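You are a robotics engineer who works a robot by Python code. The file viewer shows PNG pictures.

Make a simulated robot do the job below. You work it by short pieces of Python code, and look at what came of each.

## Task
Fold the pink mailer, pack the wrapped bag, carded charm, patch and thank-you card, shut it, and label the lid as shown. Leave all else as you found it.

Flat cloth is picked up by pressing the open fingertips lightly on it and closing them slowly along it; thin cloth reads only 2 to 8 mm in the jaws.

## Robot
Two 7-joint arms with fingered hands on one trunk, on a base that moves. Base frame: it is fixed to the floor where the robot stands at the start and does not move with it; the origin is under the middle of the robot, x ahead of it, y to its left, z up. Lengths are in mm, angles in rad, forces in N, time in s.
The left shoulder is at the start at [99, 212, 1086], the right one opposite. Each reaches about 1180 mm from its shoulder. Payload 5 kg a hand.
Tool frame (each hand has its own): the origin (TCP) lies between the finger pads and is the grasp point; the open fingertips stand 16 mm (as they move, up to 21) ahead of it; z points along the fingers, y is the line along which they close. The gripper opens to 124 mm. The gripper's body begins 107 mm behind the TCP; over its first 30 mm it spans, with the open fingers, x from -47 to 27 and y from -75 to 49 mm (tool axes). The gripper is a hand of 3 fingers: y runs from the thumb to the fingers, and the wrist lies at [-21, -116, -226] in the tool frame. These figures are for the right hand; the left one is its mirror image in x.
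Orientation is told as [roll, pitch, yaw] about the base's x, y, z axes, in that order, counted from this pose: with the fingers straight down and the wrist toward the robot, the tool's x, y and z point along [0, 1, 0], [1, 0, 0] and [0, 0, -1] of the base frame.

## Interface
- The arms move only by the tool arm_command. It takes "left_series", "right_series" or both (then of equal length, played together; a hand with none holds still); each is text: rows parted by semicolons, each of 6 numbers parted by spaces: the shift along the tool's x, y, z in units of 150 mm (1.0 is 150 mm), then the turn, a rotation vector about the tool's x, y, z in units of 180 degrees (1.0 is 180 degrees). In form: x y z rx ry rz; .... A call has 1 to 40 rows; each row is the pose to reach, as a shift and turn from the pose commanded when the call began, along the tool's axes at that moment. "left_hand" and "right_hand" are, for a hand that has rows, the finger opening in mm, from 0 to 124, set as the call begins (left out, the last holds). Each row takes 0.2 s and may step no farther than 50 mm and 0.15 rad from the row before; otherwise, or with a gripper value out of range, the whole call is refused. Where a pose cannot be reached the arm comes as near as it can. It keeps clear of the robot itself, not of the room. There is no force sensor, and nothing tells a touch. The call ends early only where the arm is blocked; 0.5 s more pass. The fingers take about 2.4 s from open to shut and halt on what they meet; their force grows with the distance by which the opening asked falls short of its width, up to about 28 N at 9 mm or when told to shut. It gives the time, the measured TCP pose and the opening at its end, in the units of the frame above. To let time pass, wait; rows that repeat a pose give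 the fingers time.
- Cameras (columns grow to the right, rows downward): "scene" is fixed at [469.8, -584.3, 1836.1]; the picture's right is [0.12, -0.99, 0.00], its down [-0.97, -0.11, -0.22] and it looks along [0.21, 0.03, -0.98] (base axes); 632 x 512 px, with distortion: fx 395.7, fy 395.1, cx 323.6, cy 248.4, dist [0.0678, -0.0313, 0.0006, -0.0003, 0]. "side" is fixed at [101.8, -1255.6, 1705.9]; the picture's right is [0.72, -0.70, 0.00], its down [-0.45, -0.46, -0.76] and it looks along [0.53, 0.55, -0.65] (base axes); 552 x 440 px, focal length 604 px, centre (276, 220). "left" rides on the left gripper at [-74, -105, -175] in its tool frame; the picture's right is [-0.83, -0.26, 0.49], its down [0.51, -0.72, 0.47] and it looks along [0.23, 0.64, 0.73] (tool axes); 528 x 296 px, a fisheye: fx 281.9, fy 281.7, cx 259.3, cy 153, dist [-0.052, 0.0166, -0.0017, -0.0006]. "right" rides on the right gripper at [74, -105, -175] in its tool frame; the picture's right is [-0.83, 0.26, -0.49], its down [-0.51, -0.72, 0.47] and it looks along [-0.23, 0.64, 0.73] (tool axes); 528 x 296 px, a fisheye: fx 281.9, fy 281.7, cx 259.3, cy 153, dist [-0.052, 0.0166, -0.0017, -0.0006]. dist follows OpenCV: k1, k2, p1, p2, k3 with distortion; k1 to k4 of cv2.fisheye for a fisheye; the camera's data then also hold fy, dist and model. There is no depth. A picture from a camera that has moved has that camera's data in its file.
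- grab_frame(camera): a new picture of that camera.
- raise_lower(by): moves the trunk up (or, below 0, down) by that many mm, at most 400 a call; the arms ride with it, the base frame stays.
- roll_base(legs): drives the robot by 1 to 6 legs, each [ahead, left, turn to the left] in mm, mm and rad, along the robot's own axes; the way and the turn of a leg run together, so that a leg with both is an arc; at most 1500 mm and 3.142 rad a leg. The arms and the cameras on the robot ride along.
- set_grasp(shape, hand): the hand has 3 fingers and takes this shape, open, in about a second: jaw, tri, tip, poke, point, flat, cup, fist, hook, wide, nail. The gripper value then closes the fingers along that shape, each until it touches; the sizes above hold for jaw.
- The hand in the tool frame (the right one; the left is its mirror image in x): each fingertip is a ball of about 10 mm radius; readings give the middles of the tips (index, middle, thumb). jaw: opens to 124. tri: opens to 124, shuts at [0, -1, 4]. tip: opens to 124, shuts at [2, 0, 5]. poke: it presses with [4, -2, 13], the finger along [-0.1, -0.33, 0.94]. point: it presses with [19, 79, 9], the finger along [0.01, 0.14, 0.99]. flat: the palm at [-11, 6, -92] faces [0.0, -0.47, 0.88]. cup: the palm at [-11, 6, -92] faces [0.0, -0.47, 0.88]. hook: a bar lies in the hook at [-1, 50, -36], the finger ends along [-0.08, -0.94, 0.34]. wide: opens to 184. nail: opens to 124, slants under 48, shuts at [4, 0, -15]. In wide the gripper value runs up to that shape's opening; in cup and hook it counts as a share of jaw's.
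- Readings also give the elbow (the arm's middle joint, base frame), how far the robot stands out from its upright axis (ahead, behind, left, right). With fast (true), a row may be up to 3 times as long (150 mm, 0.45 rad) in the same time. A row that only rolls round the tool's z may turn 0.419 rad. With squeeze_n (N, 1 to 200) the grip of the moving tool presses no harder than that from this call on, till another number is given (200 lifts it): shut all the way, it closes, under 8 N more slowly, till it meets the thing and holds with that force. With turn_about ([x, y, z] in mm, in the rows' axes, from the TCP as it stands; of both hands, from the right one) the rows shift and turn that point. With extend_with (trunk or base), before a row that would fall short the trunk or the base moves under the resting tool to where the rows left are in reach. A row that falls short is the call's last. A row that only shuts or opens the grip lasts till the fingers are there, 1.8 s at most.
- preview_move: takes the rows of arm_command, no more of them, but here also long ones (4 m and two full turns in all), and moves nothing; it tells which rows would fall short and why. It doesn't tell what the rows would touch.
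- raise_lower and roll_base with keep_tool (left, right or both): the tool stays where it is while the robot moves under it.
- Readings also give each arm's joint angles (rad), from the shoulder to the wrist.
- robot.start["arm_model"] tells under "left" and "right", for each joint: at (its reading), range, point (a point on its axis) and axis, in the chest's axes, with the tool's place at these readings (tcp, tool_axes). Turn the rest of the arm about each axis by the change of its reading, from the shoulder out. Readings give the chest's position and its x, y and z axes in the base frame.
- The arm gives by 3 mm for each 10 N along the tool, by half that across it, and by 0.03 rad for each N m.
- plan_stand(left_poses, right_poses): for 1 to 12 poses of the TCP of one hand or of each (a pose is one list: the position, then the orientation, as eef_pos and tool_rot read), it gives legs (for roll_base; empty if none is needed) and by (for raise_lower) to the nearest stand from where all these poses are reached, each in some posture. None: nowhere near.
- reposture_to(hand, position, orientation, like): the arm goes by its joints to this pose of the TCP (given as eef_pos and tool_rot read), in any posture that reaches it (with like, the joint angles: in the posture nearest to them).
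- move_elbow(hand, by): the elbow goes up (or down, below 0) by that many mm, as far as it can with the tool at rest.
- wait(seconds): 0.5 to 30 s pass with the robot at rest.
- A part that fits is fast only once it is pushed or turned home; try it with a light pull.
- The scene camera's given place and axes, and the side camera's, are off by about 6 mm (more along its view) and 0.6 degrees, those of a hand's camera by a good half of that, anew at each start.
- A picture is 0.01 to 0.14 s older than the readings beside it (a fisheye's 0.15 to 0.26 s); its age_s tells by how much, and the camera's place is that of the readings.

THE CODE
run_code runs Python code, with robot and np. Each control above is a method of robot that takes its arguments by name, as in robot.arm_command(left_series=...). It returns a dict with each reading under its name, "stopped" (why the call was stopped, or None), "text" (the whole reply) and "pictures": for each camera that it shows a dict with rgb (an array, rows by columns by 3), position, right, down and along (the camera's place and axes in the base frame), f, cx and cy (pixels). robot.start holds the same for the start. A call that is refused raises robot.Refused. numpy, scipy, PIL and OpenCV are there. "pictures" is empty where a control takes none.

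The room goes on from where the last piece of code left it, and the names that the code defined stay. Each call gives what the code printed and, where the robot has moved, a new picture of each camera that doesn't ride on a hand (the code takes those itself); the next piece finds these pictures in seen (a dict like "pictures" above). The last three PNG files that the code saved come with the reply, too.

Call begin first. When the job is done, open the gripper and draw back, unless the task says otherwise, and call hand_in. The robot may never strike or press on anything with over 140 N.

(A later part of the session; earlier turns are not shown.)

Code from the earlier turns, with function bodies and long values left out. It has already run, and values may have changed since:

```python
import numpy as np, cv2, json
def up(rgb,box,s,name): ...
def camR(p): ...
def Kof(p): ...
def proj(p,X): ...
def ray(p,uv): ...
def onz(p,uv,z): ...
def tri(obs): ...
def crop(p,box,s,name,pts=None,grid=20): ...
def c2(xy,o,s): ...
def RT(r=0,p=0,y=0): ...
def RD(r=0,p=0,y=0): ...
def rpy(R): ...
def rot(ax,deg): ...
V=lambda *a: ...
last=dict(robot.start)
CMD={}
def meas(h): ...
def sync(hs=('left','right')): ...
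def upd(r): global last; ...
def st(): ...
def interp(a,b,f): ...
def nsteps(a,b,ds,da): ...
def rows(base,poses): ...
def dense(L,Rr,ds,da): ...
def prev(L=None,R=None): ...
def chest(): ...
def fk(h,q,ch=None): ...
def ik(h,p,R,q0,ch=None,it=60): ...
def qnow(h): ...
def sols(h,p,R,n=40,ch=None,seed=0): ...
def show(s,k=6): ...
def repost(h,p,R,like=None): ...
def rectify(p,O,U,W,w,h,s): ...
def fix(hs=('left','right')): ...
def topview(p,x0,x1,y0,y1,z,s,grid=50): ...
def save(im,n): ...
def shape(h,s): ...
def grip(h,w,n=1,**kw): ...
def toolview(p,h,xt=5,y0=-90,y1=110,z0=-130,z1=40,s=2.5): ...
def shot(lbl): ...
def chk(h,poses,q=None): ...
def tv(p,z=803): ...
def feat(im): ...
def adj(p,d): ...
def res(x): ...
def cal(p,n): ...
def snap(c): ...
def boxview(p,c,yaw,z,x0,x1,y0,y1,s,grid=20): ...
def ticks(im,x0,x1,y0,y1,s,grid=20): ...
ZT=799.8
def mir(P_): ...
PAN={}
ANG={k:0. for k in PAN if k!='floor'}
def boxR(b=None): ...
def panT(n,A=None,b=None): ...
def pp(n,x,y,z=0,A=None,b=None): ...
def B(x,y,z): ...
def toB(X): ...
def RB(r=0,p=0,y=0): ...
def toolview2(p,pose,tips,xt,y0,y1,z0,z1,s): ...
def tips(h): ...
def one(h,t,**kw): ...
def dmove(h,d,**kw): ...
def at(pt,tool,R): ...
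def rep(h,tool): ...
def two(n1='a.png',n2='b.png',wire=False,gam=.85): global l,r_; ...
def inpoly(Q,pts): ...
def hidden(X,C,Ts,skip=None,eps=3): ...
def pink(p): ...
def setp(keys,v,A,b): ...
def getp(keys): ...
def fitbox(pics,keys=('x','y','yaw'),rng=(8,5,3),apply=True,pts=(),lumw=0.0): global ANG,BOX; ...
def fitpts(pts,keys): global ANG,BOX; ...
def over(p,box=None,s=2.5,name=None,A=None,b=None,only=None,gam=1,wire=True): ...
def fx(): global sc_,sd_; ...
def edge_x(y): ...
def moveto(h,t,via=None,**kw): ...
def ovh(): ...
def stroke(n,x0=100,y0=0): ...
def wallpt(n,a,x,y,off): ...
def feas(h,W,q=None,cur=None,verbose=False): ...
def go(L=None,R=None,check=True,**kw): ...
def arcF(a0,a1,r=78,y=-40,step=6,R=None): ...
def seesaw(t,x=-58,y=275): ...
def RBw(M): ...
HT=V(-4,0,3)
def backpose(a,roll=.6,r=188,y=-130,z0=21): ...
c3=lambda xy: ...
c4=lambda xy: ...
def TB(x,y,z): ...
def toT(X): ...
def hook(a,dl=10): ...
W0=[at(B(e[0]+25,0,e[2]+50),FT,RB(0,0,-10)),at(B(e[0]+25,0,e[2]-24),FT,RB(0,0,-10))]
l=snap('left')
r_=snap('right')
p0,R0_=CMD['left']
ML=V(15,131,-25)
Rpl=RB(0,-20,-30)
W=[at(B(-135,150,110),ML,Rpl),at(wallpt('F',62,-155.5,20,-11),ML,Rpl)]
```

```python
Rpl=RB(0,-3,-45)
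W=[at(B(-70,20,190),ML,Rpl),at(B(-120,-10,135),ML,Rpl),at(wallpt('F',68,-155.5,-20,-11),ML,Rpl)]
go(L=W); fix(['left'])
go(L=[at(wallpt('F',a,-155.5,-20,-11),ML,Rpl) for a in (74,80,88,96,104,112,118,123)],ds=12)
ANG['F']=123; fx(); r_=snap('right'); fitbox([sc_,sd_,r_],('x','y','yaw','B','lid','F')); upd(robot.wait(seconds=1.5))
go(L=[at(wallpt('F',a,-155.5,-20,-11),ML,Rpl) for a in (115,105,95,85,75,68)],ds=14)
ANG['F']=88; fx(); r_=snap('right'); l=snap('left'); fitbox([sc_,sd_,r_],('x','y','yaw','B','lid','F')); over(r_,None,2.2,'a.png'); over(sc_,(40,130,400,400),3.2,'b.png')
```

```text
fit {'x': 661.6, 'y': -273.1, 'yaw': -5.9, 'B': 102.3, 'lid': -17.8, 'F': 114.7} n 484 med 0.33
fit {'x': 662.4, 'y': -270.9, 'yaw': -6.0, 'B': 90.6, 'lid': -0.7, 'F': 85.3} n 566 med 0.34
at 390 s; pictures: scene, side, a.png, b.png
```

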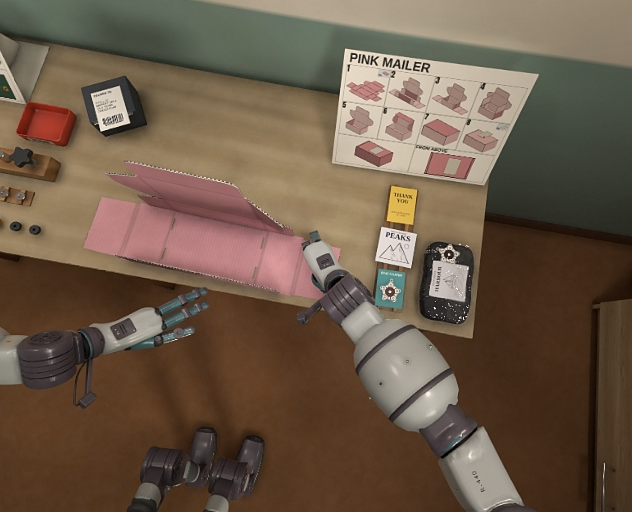

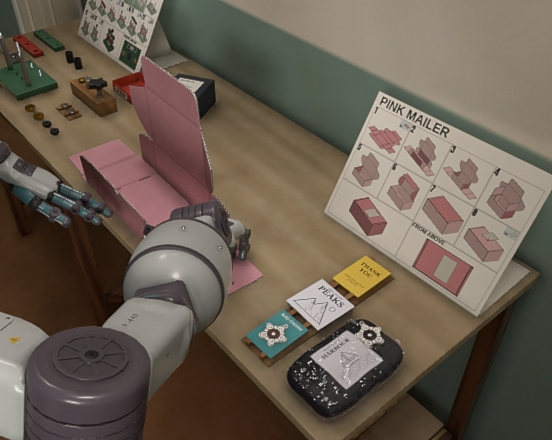

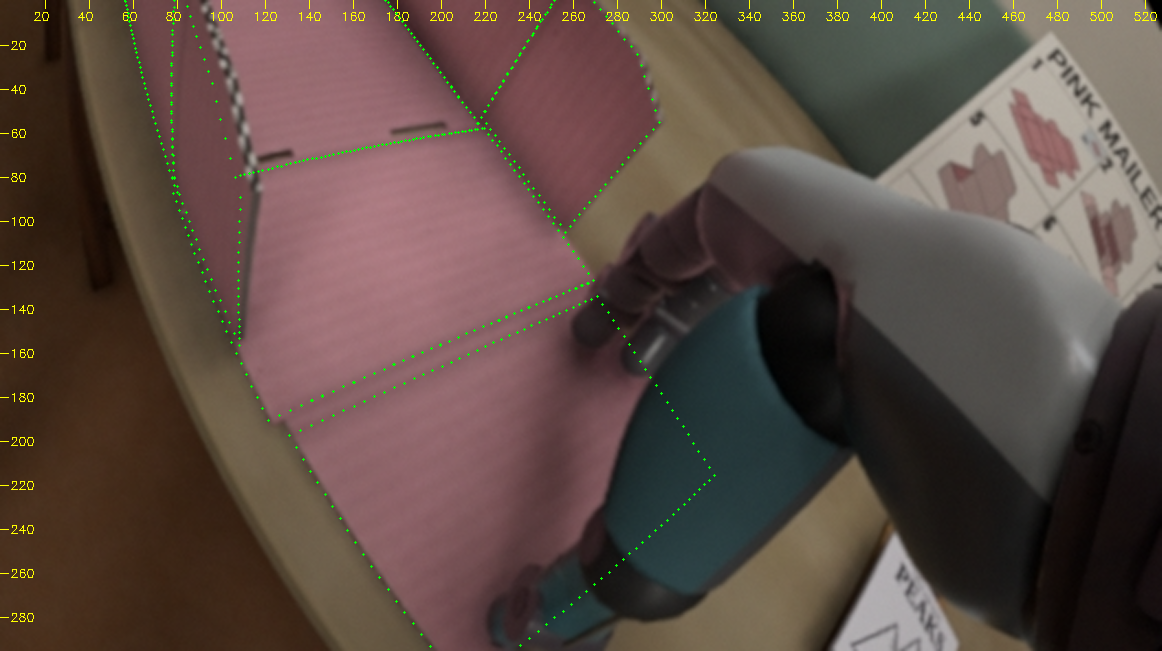

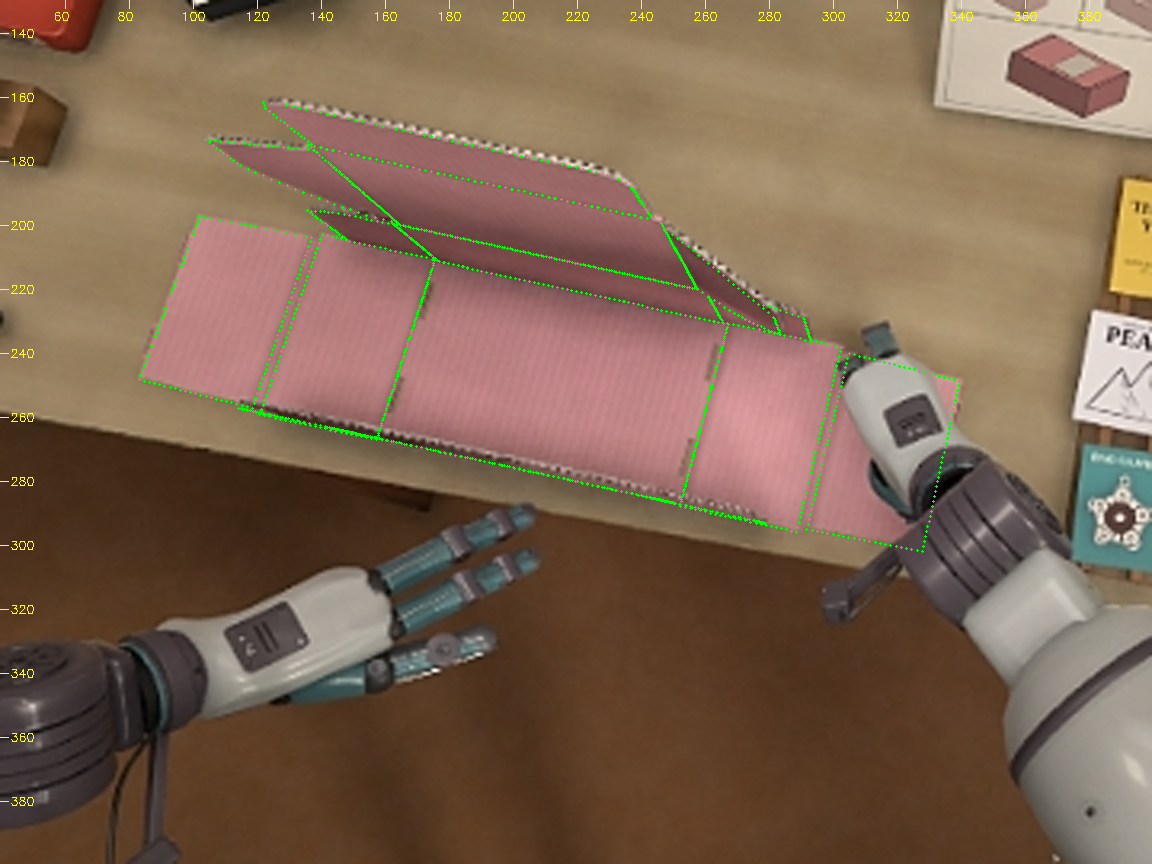

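```python
ANG['F']=88
def caps(a,b,r0,r1,lbl):
    a,b=np.array(a,float),np.array(b,float); n=max(2,int(np.linalg.norm(b-a)/8)+1)
    return [(a+(b-a)*f,r0+(r1-r0)*f,lbl) for f in np.linspace(0,1,n)]
def handmodel(h,shp,w=0):
    S_=[]; MI,MM=(12,37,-92),(-14,40,-92); CM_=(5,-33,-112); f=min(w,124)/124.
    cur_mid=[MM,(-14,32,-35),(-13,3,-37),(-13,-5,-57)]
    if shp in('jaw','tip'):
        t=10+w/2 if shp=='jaw' else 7+w/2
        I=[MI,(10,np.interp(w,[0,40,124],[26,46,64]),-37),(8,t+np.interp(w,[0,40,124],[6,8,-2]),-9),(8 if shp=='jaw' else 2,t,5)]
        M=[MM,(-15,np.interp(w,[0,40,124],[42,55,74]),-37),(-16,t+np.interp(w,[0,40,124],[12,10,0]),-9),(-16,t,5)] if shp=='jaw' else cur_mid
        T=[CM_,(0,np.interp(w,[0,40,124],[-36,-44,-52]),-58),(0,-t-np.interp(w,[0,40,124],[12,11,-3]),-15),(0,-t,4)]
    elif shp=='flat':
        I=[MI,(14,81,-56),(15,102,-38),(16,116,-26)]; M=[MM,(-14,90,-55),(-15,115,-37),(-15,131,-25)]; T=[(20,-30,-112),(38,12,-88),(48,48,-68),(52,68,-58)]
    elif shp=='point':
        I=[MI,(16,70,-45),(18,80,-14),(19,80,0)]; M=cur_mid; T=[(12,-28,-112),(20,-8,-75),(24,26,-42),(22,41,-33)]
    elif shp=='poke':
        I=[MI,(6,25,-37),(3,14,-8),(2,8,6)]; M=cur_mid; T=[CM_,(10,-40,-60),(14,-6,-30),(12,12,-40)]
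    for nm,F in(('index',I),('middle',M)):
        S_+=caps(F[0],F[1],13,12,nm+'1')+caps(F[1],F[2],11.5,11,nm+'2')+caps(F[2],F[3],10.5,10,nm+'tip')
    S_+=caps(T[0],T[1],21,16,'thumb1')+caps(T[1],T[2],13,12,'thumb2')+caps(T[2],T[3],11,10,'thumbtip')
    for xx in(-18,10): S_+=caps((xx,30,-98),(xx,-20,-122),16,19,'palm')+caps((xx,-20,-122),(-21+(xx+4)/2,-55,-148),19,24,'palm')
    S_+=caps((-21,-68,-162),(-21,-90,-192),40,42,'flange')+[(V(-21,-116,-226),68,'wrist')]+[(V(74,-105,-175),22,'cam')]+caps((15,-85,-180),(74,-108,-180),10,8,'cam')
    P_=np.array([s[0] for s in S_]); 
    if h=='left': P_=P_*V(-1,1,1)
    return P_,np.array([s[1] for s in S_]),np.array([s[2] for s in S_])
def polydist(Q,q):
    Q=np.array(Q,float); a=Q; b=np.roll(Q,-1,0); d=b-a
    t=np.clip(((q[:,None,:]-a)*d).sum(2)/(d*d).sum(1),0,1); e=np.linalg.norm(q[:,None,:]-a-t[...,None]*d,axis=2).min(1)
    return np.where(inpoly(Q,q),0,e)
def world(h,shp,w,pose,q=None):
    P_,r,lb=handmodel(h,shp,w); X=pose[0]+P_@pose[1].T
    if q is not None:
        pts=fk(h,q)[2]; e,wr=pts[3],pts[5]; F=caps(wr+(e-wr)*.3,wr+(e-wr)*.45,80,80,'forearm')+caps(wr+(e-wr)*.6,e,50,72,'elbow')
        X=np.vstack([X,[f[0] for f in F]]); r=np.r_[r,[f[1] for f in F]]; lb=np.r_[lb,[f[2] for f in F]]
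    return X,r,lb
def clear(h,shp,w,pose,A=None,q=None,b=None):
    X,r,lb=world(h,shp,w,pose,q); out={}
    for n in PAN:
        R,t=panT(n,A,b); L_=(X-t)@R; d=np.hypot(polydist(PAN[n][3],L_[:,:2]),L_[:,2])-r-1
        for k in set(lb): out[(k,n)]=d[lb==k].min()
    onT=(X[:,0]>edge_x(X[:,1])-r); d=np.where(onT,X[:,2]-ZT-r,999)
    for k in set(lb): out[(k,'table')]=d[lb==k].min()
    return out
def pathclear(h,shp,w,W,As=None,thr=8,cur=None,arm=True,b=None):
    res={}; cur=cur or CMD[h]; q=qnow(h); W=[W] if isinstance(W,tuple) else W; A0=ANG
    for i,t in enumerate(W):
        A1=dict(ANG); A1.update(As[i] if As else {}); n=nsteps(cur,t,15,.12)
        for j in range(n):
            f=(j+1)/n; ps=interp(cur,t,f); A={k:A0[k]+(A1[k]-A0[k])*f for k in A1}
            if arm: q,ok=ik(h,*ps,q)
            for k,d in clear(h,shp,w,ps,A,q if arm else None,b).items():
                if d<thr and d<res.get(k,(99,))[0]: res[k]=(d,i)
        cur=t; A0=A1
    print(h,'clear:',', '.join('%s/%s %.0f@%d'%(k[0],k[1],v[0],v[1]) for k,v in sorted(res.items(),key=lambda x:x[1][0])))
Rr=RBw(rot('y',-12)@RD(0,-1,90)); HR=V(4,0,3)
WR=[(B(0,-282,60),CMD['right'][1]),(B(-30,-290,170),RB(0,0,50)),at(B(-25,-40,170),HR,Rr),at(B(-5,-25,40),HR,Rr)]
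pathclear('right','jaw',124,WR+[at(B(-5,-25,12),HR,Rr)])
def earpose(n,a,R,tool,r=55,z=48):
    sg=1 if n[2]=='L' else -1; xx=(77.5+z)*(1 if n[1]=='B' else -1)
    return at(wallpt(n,a,xx,sg*(122.5+r),-11),tool,R)
IL=V(-16,116,-26)
Re=RB(0,-14,-80)
an=list(range(-20,121,10))
pathclear('left','flat',0,[earpose('eFL',a,Re,ML) for a in an],[{'eFL':max(a,0)} for a in an],cur=earpose('eFL',-20,Re,ML))
Re2=RB(0,-14,-100)
pathclear('left','flat',0,[earpose('eBL',a,Re2,ML) for a in an],[{'eBL':max(a,0),'eFL':88} for a in an],cur=earpose('eBL',-20,Re2,ML))
```

```text
right clear: indextip/floor -2@4, thumbtip/floor -2@4, indextip/table 0@4, thumbtip/table 1@4, middletip/floor 3@4, middle2/dR 4@2, middle1/dR 5@2, middletip/dR 5@2, middletip/table 5@4, indextip/iR 6@0, middletip/iR 6@0, indextip/rR 8@0
left clear: indextip/eFL -9@14, middletip/eFL -0@7, middle2/eFL 2@2, index2/eFL 4@14, index2/F 8@14, indextip/F 8@14
left clear: indextip/eFL -10@14, indextip/eBL -10@0, index2/eBL -2@0, middletip/eBL -0@8, middle2/eBL 2@2, index2/eFL 4@14
at 390 s; pictures: none, as the robot has not moved
```

```python
WR=[(B(0,-282,60),CMD['right'][1]),(B(-50,-290,170),RB(0,0,50)),at(B(-55,-130,170),HR,Rr),at(B(-30,-25,150),HR,Rr),at(B(-5,-25,40),HR,Rr)]
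pathclear('right','jaw',124,WR); feas('right',WR,verbose=True)
PL_=V(-19,80,0); PR_=V(19,80,0)
Re=RB(0,-40,-80); Re2=RB(0,-40,-95)
an=list(range(-20,121,10))
pathclear('left','point',0,[earpose('eFL',a,Re,PL_) for a in an],[{'eFL':max(a,0)} for a in an],cur=earpose('eFL',-20,Re,PL_),thr=12)
pathclear('left','point',0,[earpose('eBL',a,Re2,PL_) for a in an],[{'eBL':max(a,0),'eFL':88} for a in an],cur=earpose('eBL',-20,Re2,PL_),thr=12)
q=chk('left',[earpose('eFL',-20,Re,PL_),earpose('eFL',120,Re,PL_),earpose('eBL',-20,Re2,PL_),earpose('eBL',120,Re2,PL_)])
```

```text
right clear: indextip/iR 6@0, middletip/iR 6@0, indextip/rR 8@0, indextip/table 8@0, middletip/table 8@0
right ok margin 0.50 lowest elbow 1166 [1.96, 0.7, -1.74, 1.75, 1.64, -0.68, -0.64]
left clear: index2/eFL -1@2, indextip/eFL -0@2, index1/eFL 8@2
left clear: indextip/eBL -0@8, index2/eBL 1@2, index1/eBL 10@2
left True [1.32, 1.13, -1.25, 1.57, 2.8, -0.96, -1.86] elb [ 218.7  375.8 1062.9] wr [592.2 206.9 894.9]
left True [1.43, 0.94, -1.28, 1.43, 2.73, -0.93, -1.77] elb [ 289.7  319.4 1035.7] wr [667.1 132.8 897.8]
left False [1.72, 0.28, -1.28, 0.03, 2.59, -1.86, -2.01] elb [ 463.9   44.3 1059.7] wr [861.8 164.9 906.8]
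left False [1.67, 0.23, -1.3, 0.03, 2.61, -1.9, -2.01] elb [ 459.4   18.7 1037.8] wr [855.5 116.4 865.3]
at 390 s; pictures: none, as the robot has not moved
```

```python
Re=RB(0,-20,-75); Re2=RB(0,-20,-85)
go(L=[at(B(-130,60,150),ML,Rpl),at(B(-100,200,170),ML,RB(0,-10,-65))]); shape('left','point')
go(R=WR,rh=124); fix(['right']); go(R=at(B(-5,-25,6),HR,Rr),ds=6); rep('right',HR)
fx(); r_=snap('right'); fitbox([sc_,sd_,r_],('x','y','yaw','B','lid')); print(last['left_fingertips'])
Re=RB(0,-20,-75); Re2=RB(0,-20,-85)
W=[at(B(-115,175,140),PL_,Re),earpose('eFL',-20,Re,PL_)]
pathclear('left','point',0,W+[earpose('eFL',a,Re,PL_) for a in an],[{},{}]+[{'eFL':max(a,0)} for a in an],thr=12)
go(L=W); fix(['left'])
go(L=[earpose('eFL',a,Re,PL_) for a in range(-10,121,10)],ds=12)
ANG['eFL']=120; fx(); r_=snap('right'); l=snap('left'); over(r_,None,2.2,'a.png'); upd(robot.wait(seconds=1))
go(L=[earpose('eFL',a,Re,PL_) for a in range(110,49,-10)],ds=14)
ANG['eFL']=88; fx(); r_=snap('right'); l=snap('left'); fitbox([sc_,sd_,r_,l],('x','y','yaw','B','lid','eFL')); over(l,None,2.2,'b.png'); over(sc_,(40,130,400,400),3.2,'c.png')
```

```text
right [ -5.2 -24.6  10.8] cmd [ -5. -25.   6.] 117.7 [[7.8, 68.7, 5.0], [-15.7, 72.0, 5.2], [-1.2, -73.2, 2.1]]
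fit {'x': 663.5, 'y': -271.2, 'yaw': -5.9, 'B': 89.6, 'lid': 1.1} n 602 med 0.53
[[-19.1, 76.4, 0.3], [13.6, -8.5, -68.5], [-22.6, 37.2, -33.1]]
left clear: index2/eFL -1@4, indextip/eFL -1@4, index1/eFL 3@4
fit {'x': 664.1, 'y': -273.1, 'yaw': -6.5, 'B': 89.8, 'lid': 0.7, 'eFL': 87.6} n 710 med 0.44
at 412 s; pictures: scene, side, a.png, b.png, c.png
```

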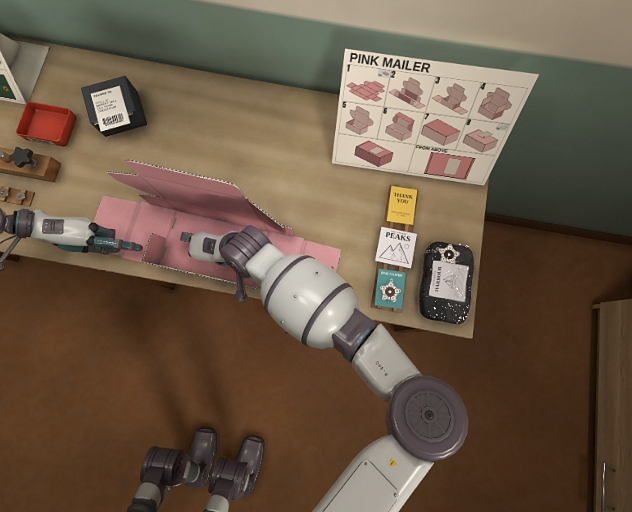

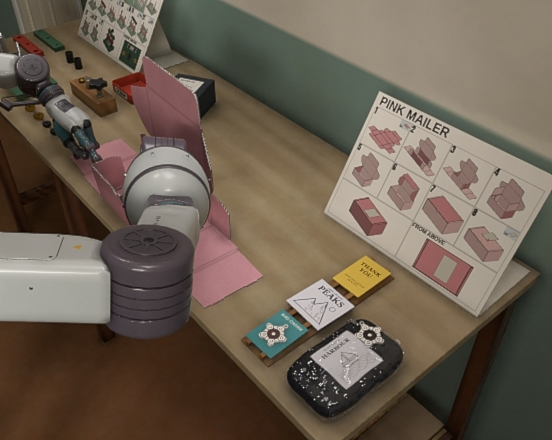

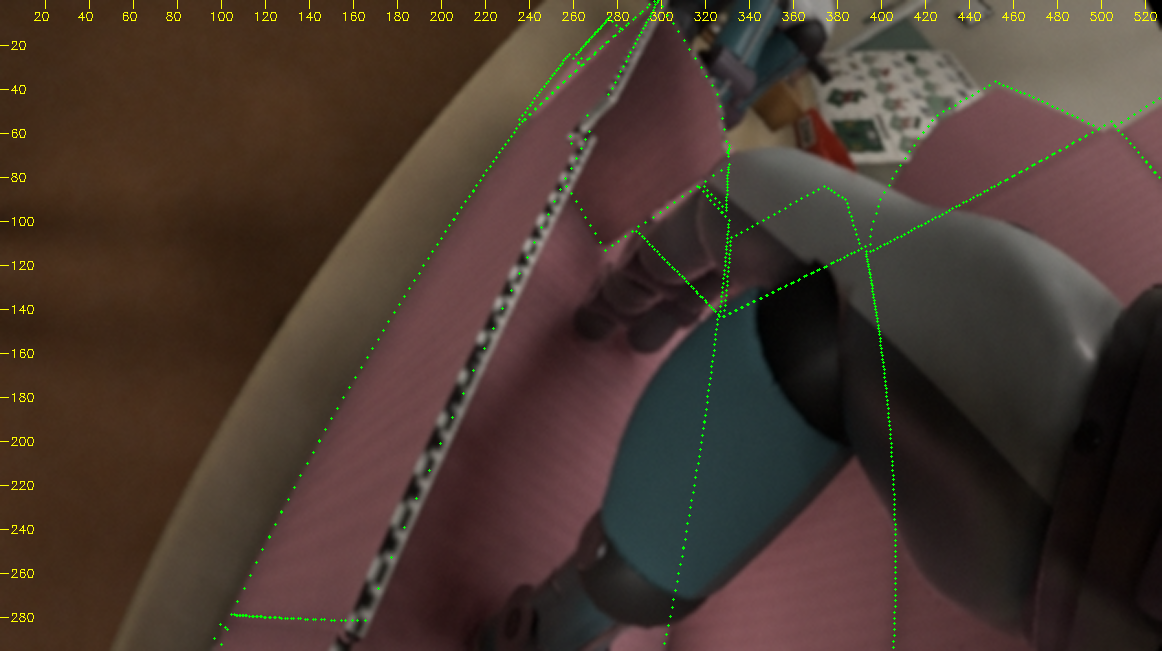

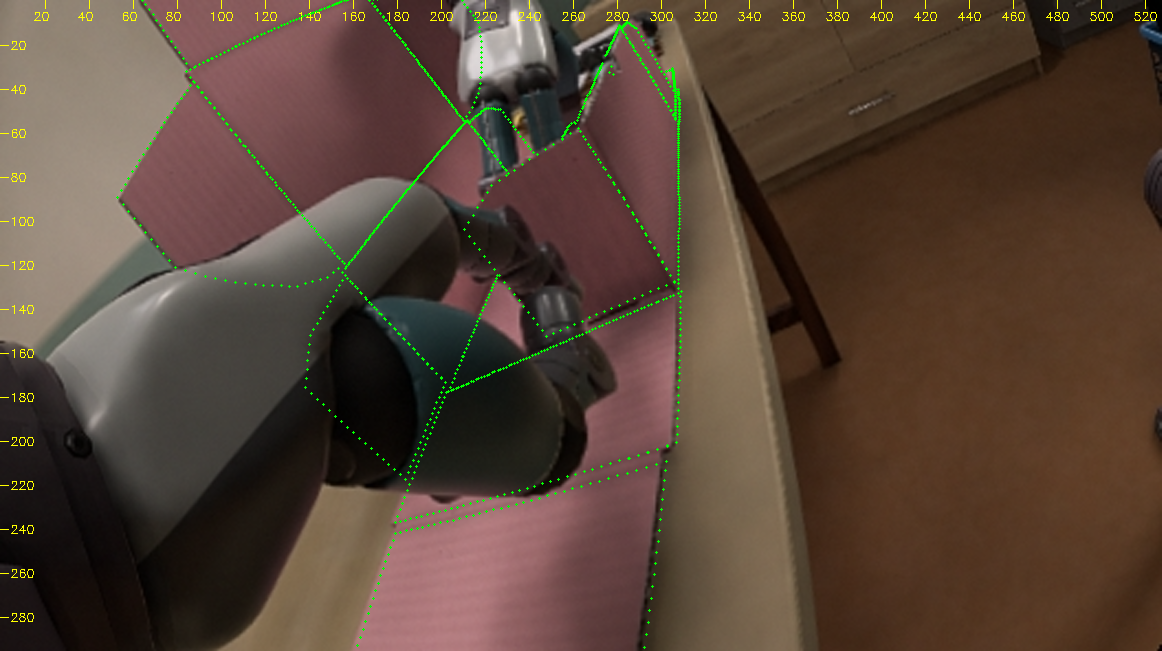

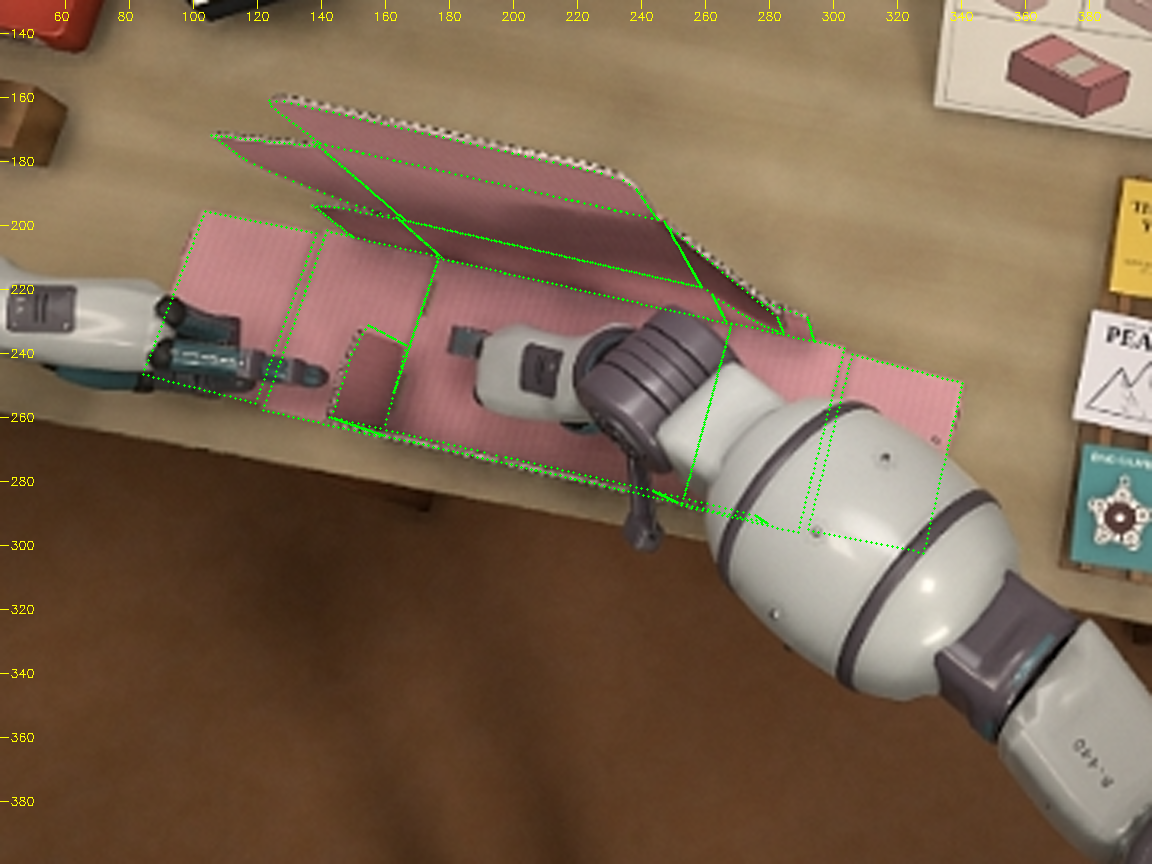

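```python
Re2=RB(0,-24,-88)
W=[at(B(-20,240,50),PL_,Re2),at(B(105,240,50),PL_,Re2),earpose('eBL',-20,Re2,PL_,r=57,z=42)]
arc=[earpose('eBL',a,Re2,PL_,r=57,z=42) for a in range(-10,121,10)]
pathclear('left','point',0,W+arc,[{},{},{}]+[{'eBL':max(a,0)} for a in range(-10,121,10)],thr=12); feas('left',W+arc,verbose=True)
```

```text
left clear: index2/eBL -0@4, indextip/eBL -0@6, index1/eBL 3@4
left ok margin 0.35 lowest elbow 1076 [1.66, 0.8, -1.41, 1.23, 2.46, -1.1, -1.58]
at 412 s; pictures: none, as the robot has not moved
```

```python
go(L=W,ds=22); fix(['left']); go(L=arc,ds=12)
ANG['eBL']=120; r_=snap('right'); l=snap('left'); over(l,None,2.2,'a.png'); upd(robot.wait(seconds=1))
go(L=[earpose('eBL',a,Re2,PL_,r=57,z=42) for a in range(110,59,-10)]+[at(B(10,230,70),PL_,Re2)],ds=14)
ANG['eBL']=88; fx(); r_=snap('right'); l=snap('left'); fitbox([sc_,sd_,r_,l],('x','y','yaw','B','lid','eFL','eBL')); over(l,None,2.2,'b.png'); over(sc_,(40,130,400,400),3.2,'c.png')
```

```text
fit {'x': 660.6, 'y': -272.8, 'yaw': -5.0, 'B': 87.5, 'lid': 0.0, 'eFL': 85.0, 'eBL': 80.1} n 708 med 0.48
at 427 s; pictures: scene, side, a.png, b.png, c.png
```

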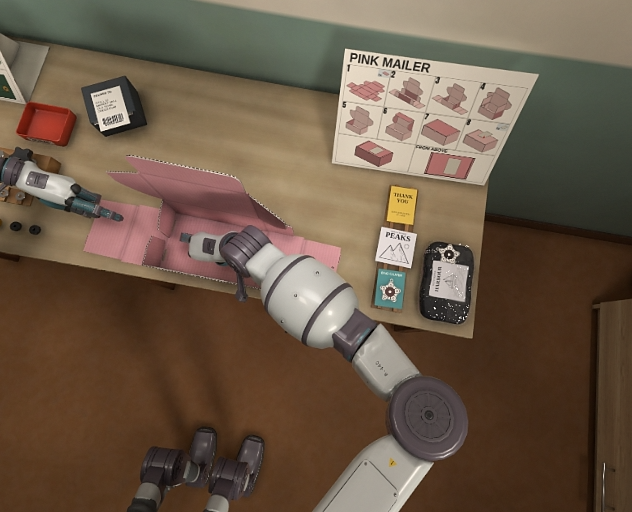

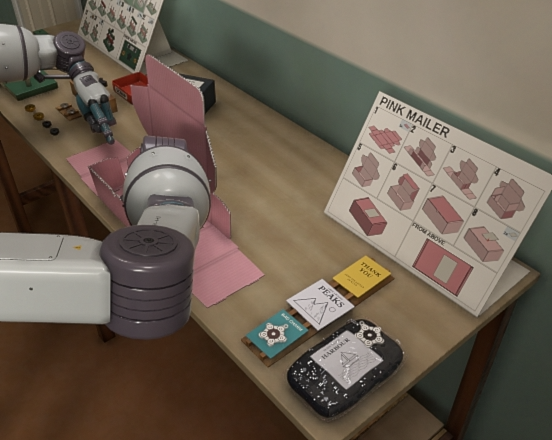

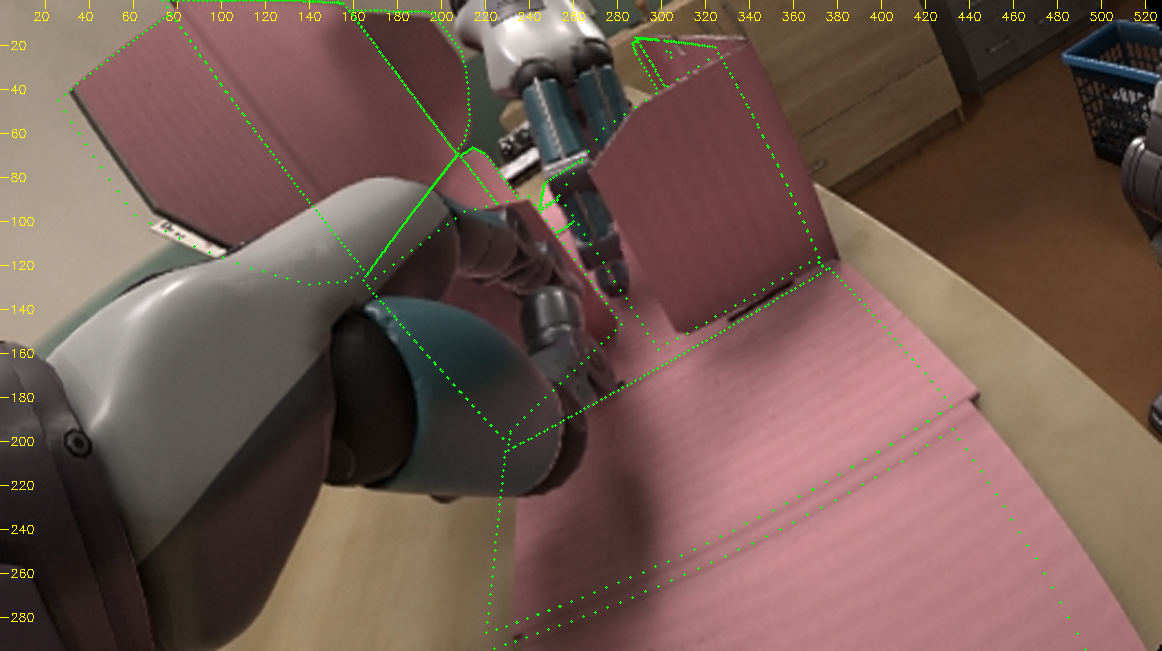

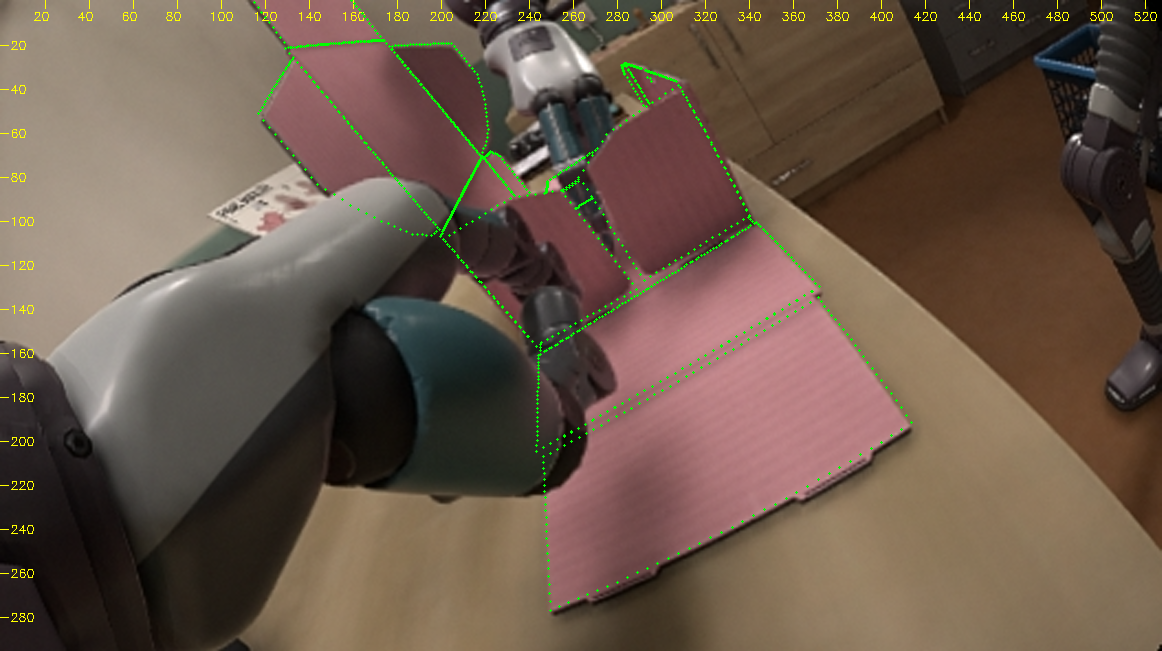

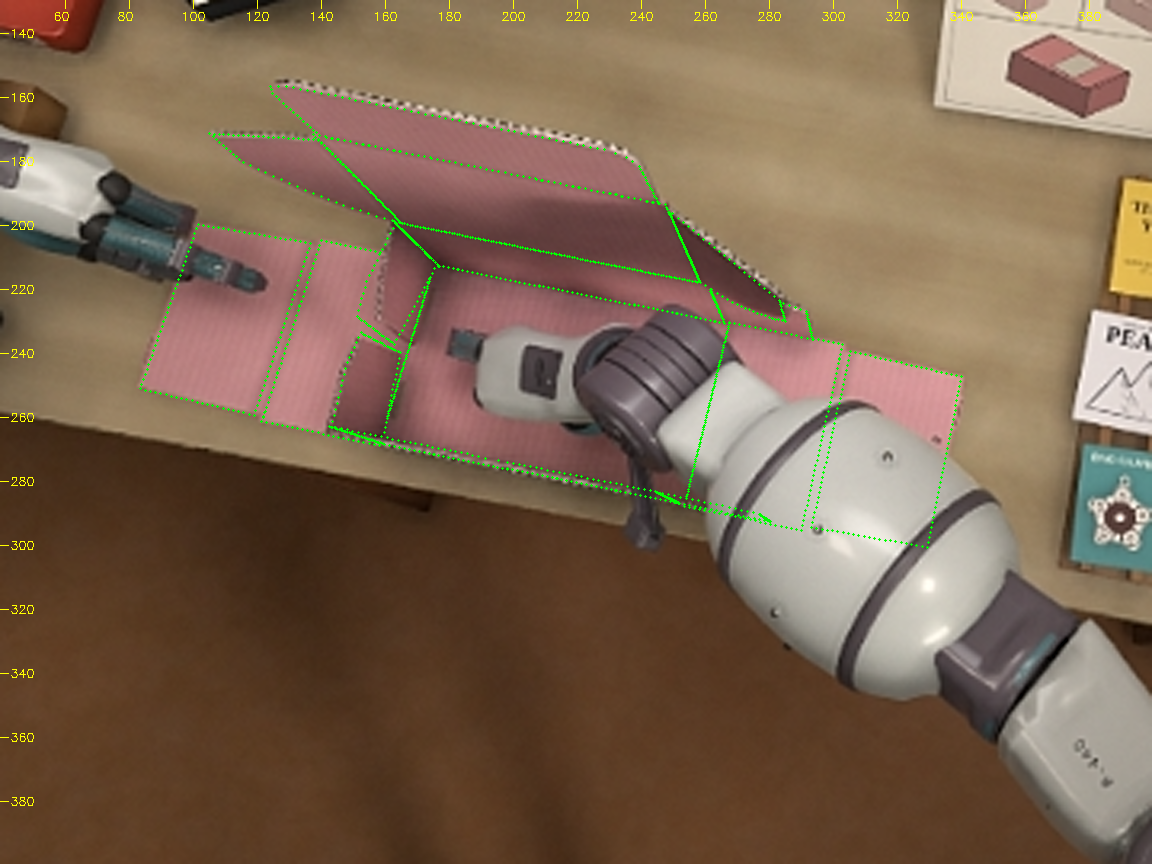

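```python
ANG['eBL']=87
WR=[at(B(-5,-25,40),HR,Rr),at(B(-30,-25,150),HR,Rr),at(B(-55,-130,170),HR,Rr),(B(-90,-270,190),RB(0,-10,75))]
pathclear('right','jaw',124,WR); go(R=WR); shape('right','point')
go(L=at(B(-10,240,150),PL_,RB(0,-10,-85))); shape('left','jaw')
Rh=RBw(rot('y',-12)@RD(0,-1,-90))
WL=[at(B(-30,150,170),HT,Rh),at(B(-30,18,150),HT,Rh),at(B(-5,18,40),HT,Rh)]
pathclear('left','jaw',100,WL); go(L=WL,lh=100); fix(['left']); go(L=at(B(-5,18,6),HT,Rh),ds=6); rep('left',HT)
fx(); l=snap('left'); r_=snap('right'); fitbox([sc_,sd_,r_,l],('x','y','yaw','B','lid','dR')); print(last['right_fingertips'])
Re=RB(0,-20,75); Re2=RB(0,-24,88)
W=[at(B(-115,-175,140),PR_,Re),earpose('eFR',-20,Re,PR_)]; arc=[earpose('eFR',a,Re,PR_) for a in range(-10,121,10)]
pathclear('right','point',0,W+arc,[{},{}]+[{'eFR':max(a,0)} for a in range(-10,121,10)],thr=12); feas('right',W+arc,verbose=True)
W2=[at(B(-25,-245,50),PR_,Re2),at(B(105,-245,50),PR_,Re2),earpose('eBR',-20,Re2,PR_,r=57,z=42)]; arc2=[earpose('eBR',a,Re2,PR_,r=57,z=42) for a in range(-10,121,10)]
pathclear('right','point',0,W2+arc2,[{'eFR':88}]*3+[{'eFR':88,'eBR':max(a,0)} for a in range(-10,121,10)],thr=12,cur=W2[0])
```

```text
right clear: indextip/floor 4@0, thumbtip/floor 4@0, indextip/table 6@0, thumbtip/table 6@0
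left clear: 
left [-5.5 21.  15.1] cmd [-5. 18.  6.] 100.4 [[-7.9, 58.6, 5.4], [15.7, 59.2, 4.7], [1.0, -62.0, 3.3]]
fit {'x': 660.2, 'y': -273.7, 'yaw': -5.0, 'B': 87.9, 'lid': -0.8, 'dR': 22.2} n 710 med 0.35
[[18.2, 73.4, 3.6], [-13.9, -8.8, -68.9], [23.1, 36.9, -31.4]]
right clear: index2/eFR -1@3, indextip/eFR -1@3, index1/eFR 3@3
right ok margin 0.49 lowest elbow 1130 [1.76, 1.06, -1.62, 1.75, 2.3, -0.57, -1.19]
right clear: index2/eBR -1@4, indextip/eBR -0@4, index1/eBR 2@4, middle1/dR 7@16, palm/dR 9@16
at 444 s; pictures: scene, side
```

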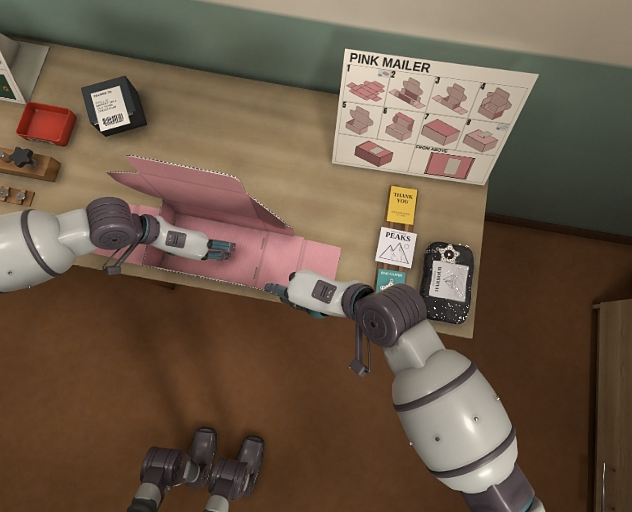

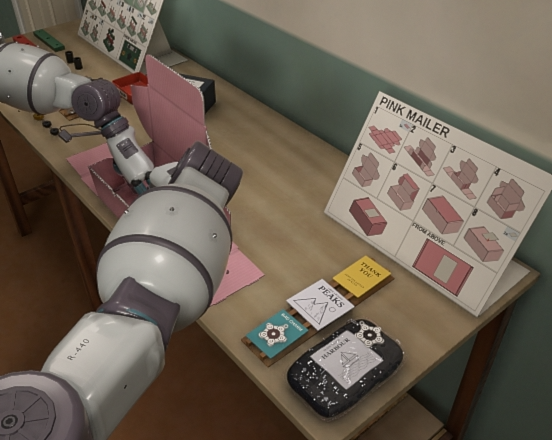

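```python
PR_=V(18.5,75,2.5)
W=[at(B(-115,-175,140),PR_,Re),earpose('eFR',-20,Re,PR_)]
go(R=W); fix(['right']); go(R=[earpose('eFR',a,Re,PR_) for a in range(-10,121,10)],ds=12); upd(robot.wait(seconds=1))
go(R=[earpose('eFR',a,Re,PR_) for a in range(110,49,-10)],ds=14)
ANG['eFR']=86; fx(); r_=snap('right'); l=snap('left'); fitbox([sc_,sd_,r_,l],('x','y','yaw','B','lid','eFR')); over(l,None,2.2,'a.png')
W2=[at(B(-25,-245,50),PR_,Re2),at(B(105,-245,50),PR_,Re2),earpose('eBR',-20,Re2,PR_,r=57,z=42)]; arc2=[earpose('eBR',a,Re2,PR_,r=57,z=42) for a in range(-10,121,10)]
go(R=W2,ds=22); fix(['right']); go(R=arc2,ds=12); upd(robot.wait(seconds=1))
go(R=[earpose('eBR',a,Re2,PR_,r=57,z=42) for a in range(110,69,-10)]+[at(B(0,-240,70),PR_,Re2)],ds=14)
ANG['eBR']=86; fx(); r_=snap('right'); l=snap('left'); fitbox([sc_,sd_,r_,l],('x','y','yaw','B','lid','eFR','eBR','dR')); over(r_,None,2.2,'b.png'); over(sc_,(40,130,400,400),3.2,'c.png')
```

```text
fit {'x': 660.0, 'y': -272.7, 'yaw': -5.1, 'B': 88.0, 'lid': -0.9, 'eFR': 80.8} n 774 med 0.27
fit {'x': 659.8, 'y': -274.3, 'yaw': -5.1, 'B': 87.4, 'lid': -0.7, 'eFR': 82.5, 'eBR': 81.7, 'dR': 23.3} n 783 med 0.46
at 464 s; pictures: scene, side, a.png, b.png, c.png
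```

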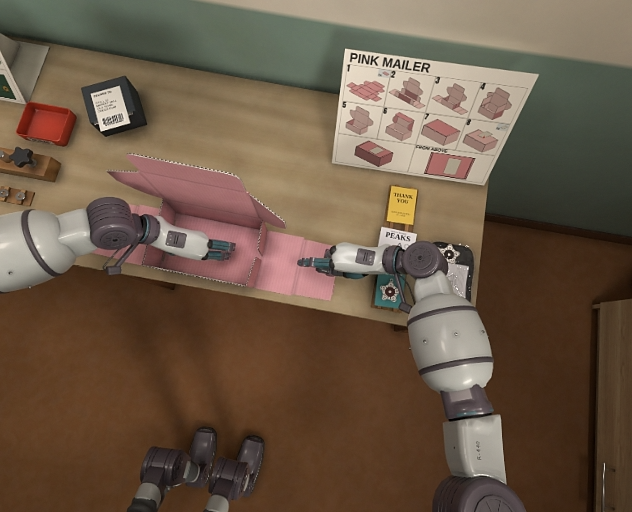

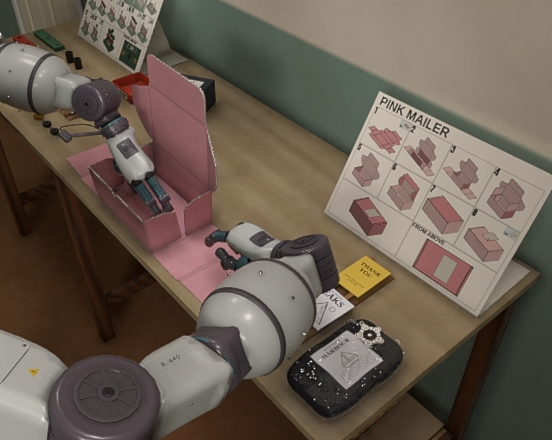

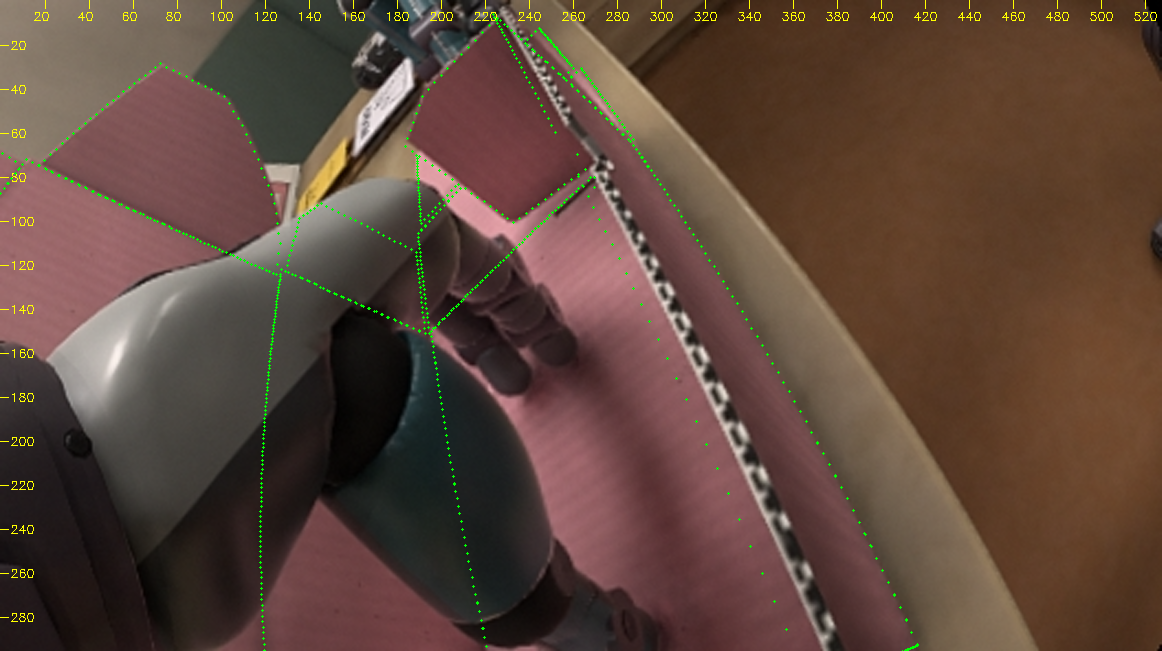

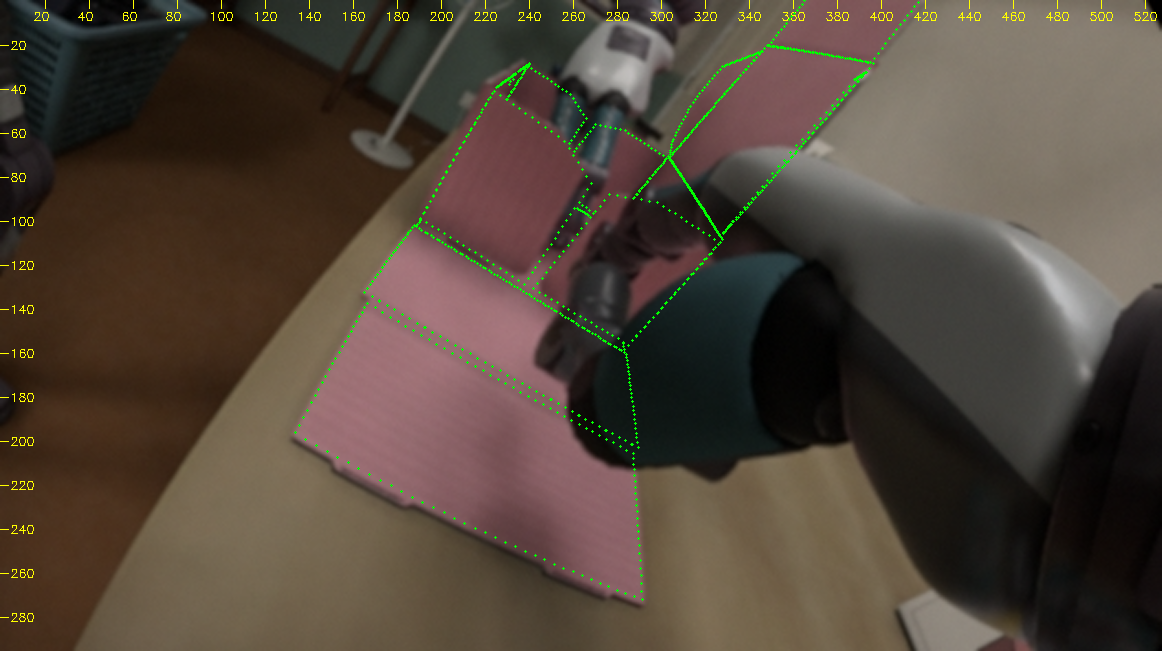

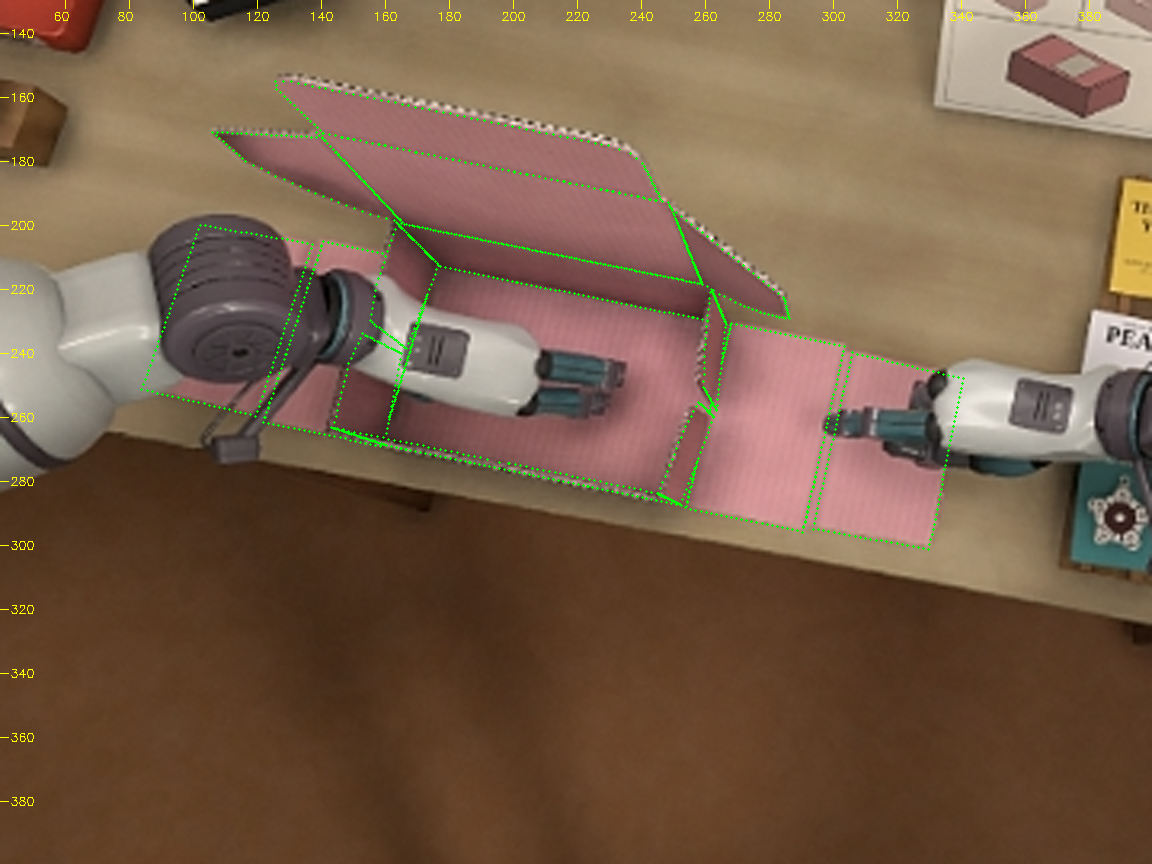

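```python
go(R=[at(B(-20,-270,160),PR_,Re2),(B(-40,-290,300),RB(0,0,30))]); shape('right','jaw')
MD=V(4,0,4.5)
def flap(d,psi,dz=0,xx=273,yy=-172): return at(wallpt('dR',d,xx,yy,0)+V(0,0,dz),MD,RB(0,0,-d+psi))
W=[flap(23,20,80),flap(23,20,0)]
seq=[(23,30),(12,30),(0,30),(-10,30),(-20,30),(-30,30)]
pathclear('right','jaw',40,W,thr=10); feas('right',W+[flap(*s) for s in seq],verbose=True)
pathclear('right','jaw',10,[flap(*s) for s in seq],[{'dR':s[0]} for s in seq],cur=W[-1],thr=10)
go(R=W[0],rh=40); fix(['right']); go(R=W[1],ds=15); grip('right',10)
fx(); l=snap('left'); r_=snap('right'); over(r_,None,2.2,'b.png'); over(sd_,(80,0,300,240),4,'a.png'); print(last['right_fingertips'])
```

```text
right clear: 
right ok margin 0.50 lowest elbow 1196 [2.0, 0.79, -1.44, 1.48, 1.74, -1.03, -0.39]
right clear: indextip/dR -0@1, thumbtip/dR -0@0, index2/dR 4@2, thumb2/dR 9@5
[[8.4, 15.4, 5.5], [-14.6, 14.6, 4.9], [-0.5, -14.7, 2.7]]
at 474 s; pictures: scene, side, b.png, a.png
```

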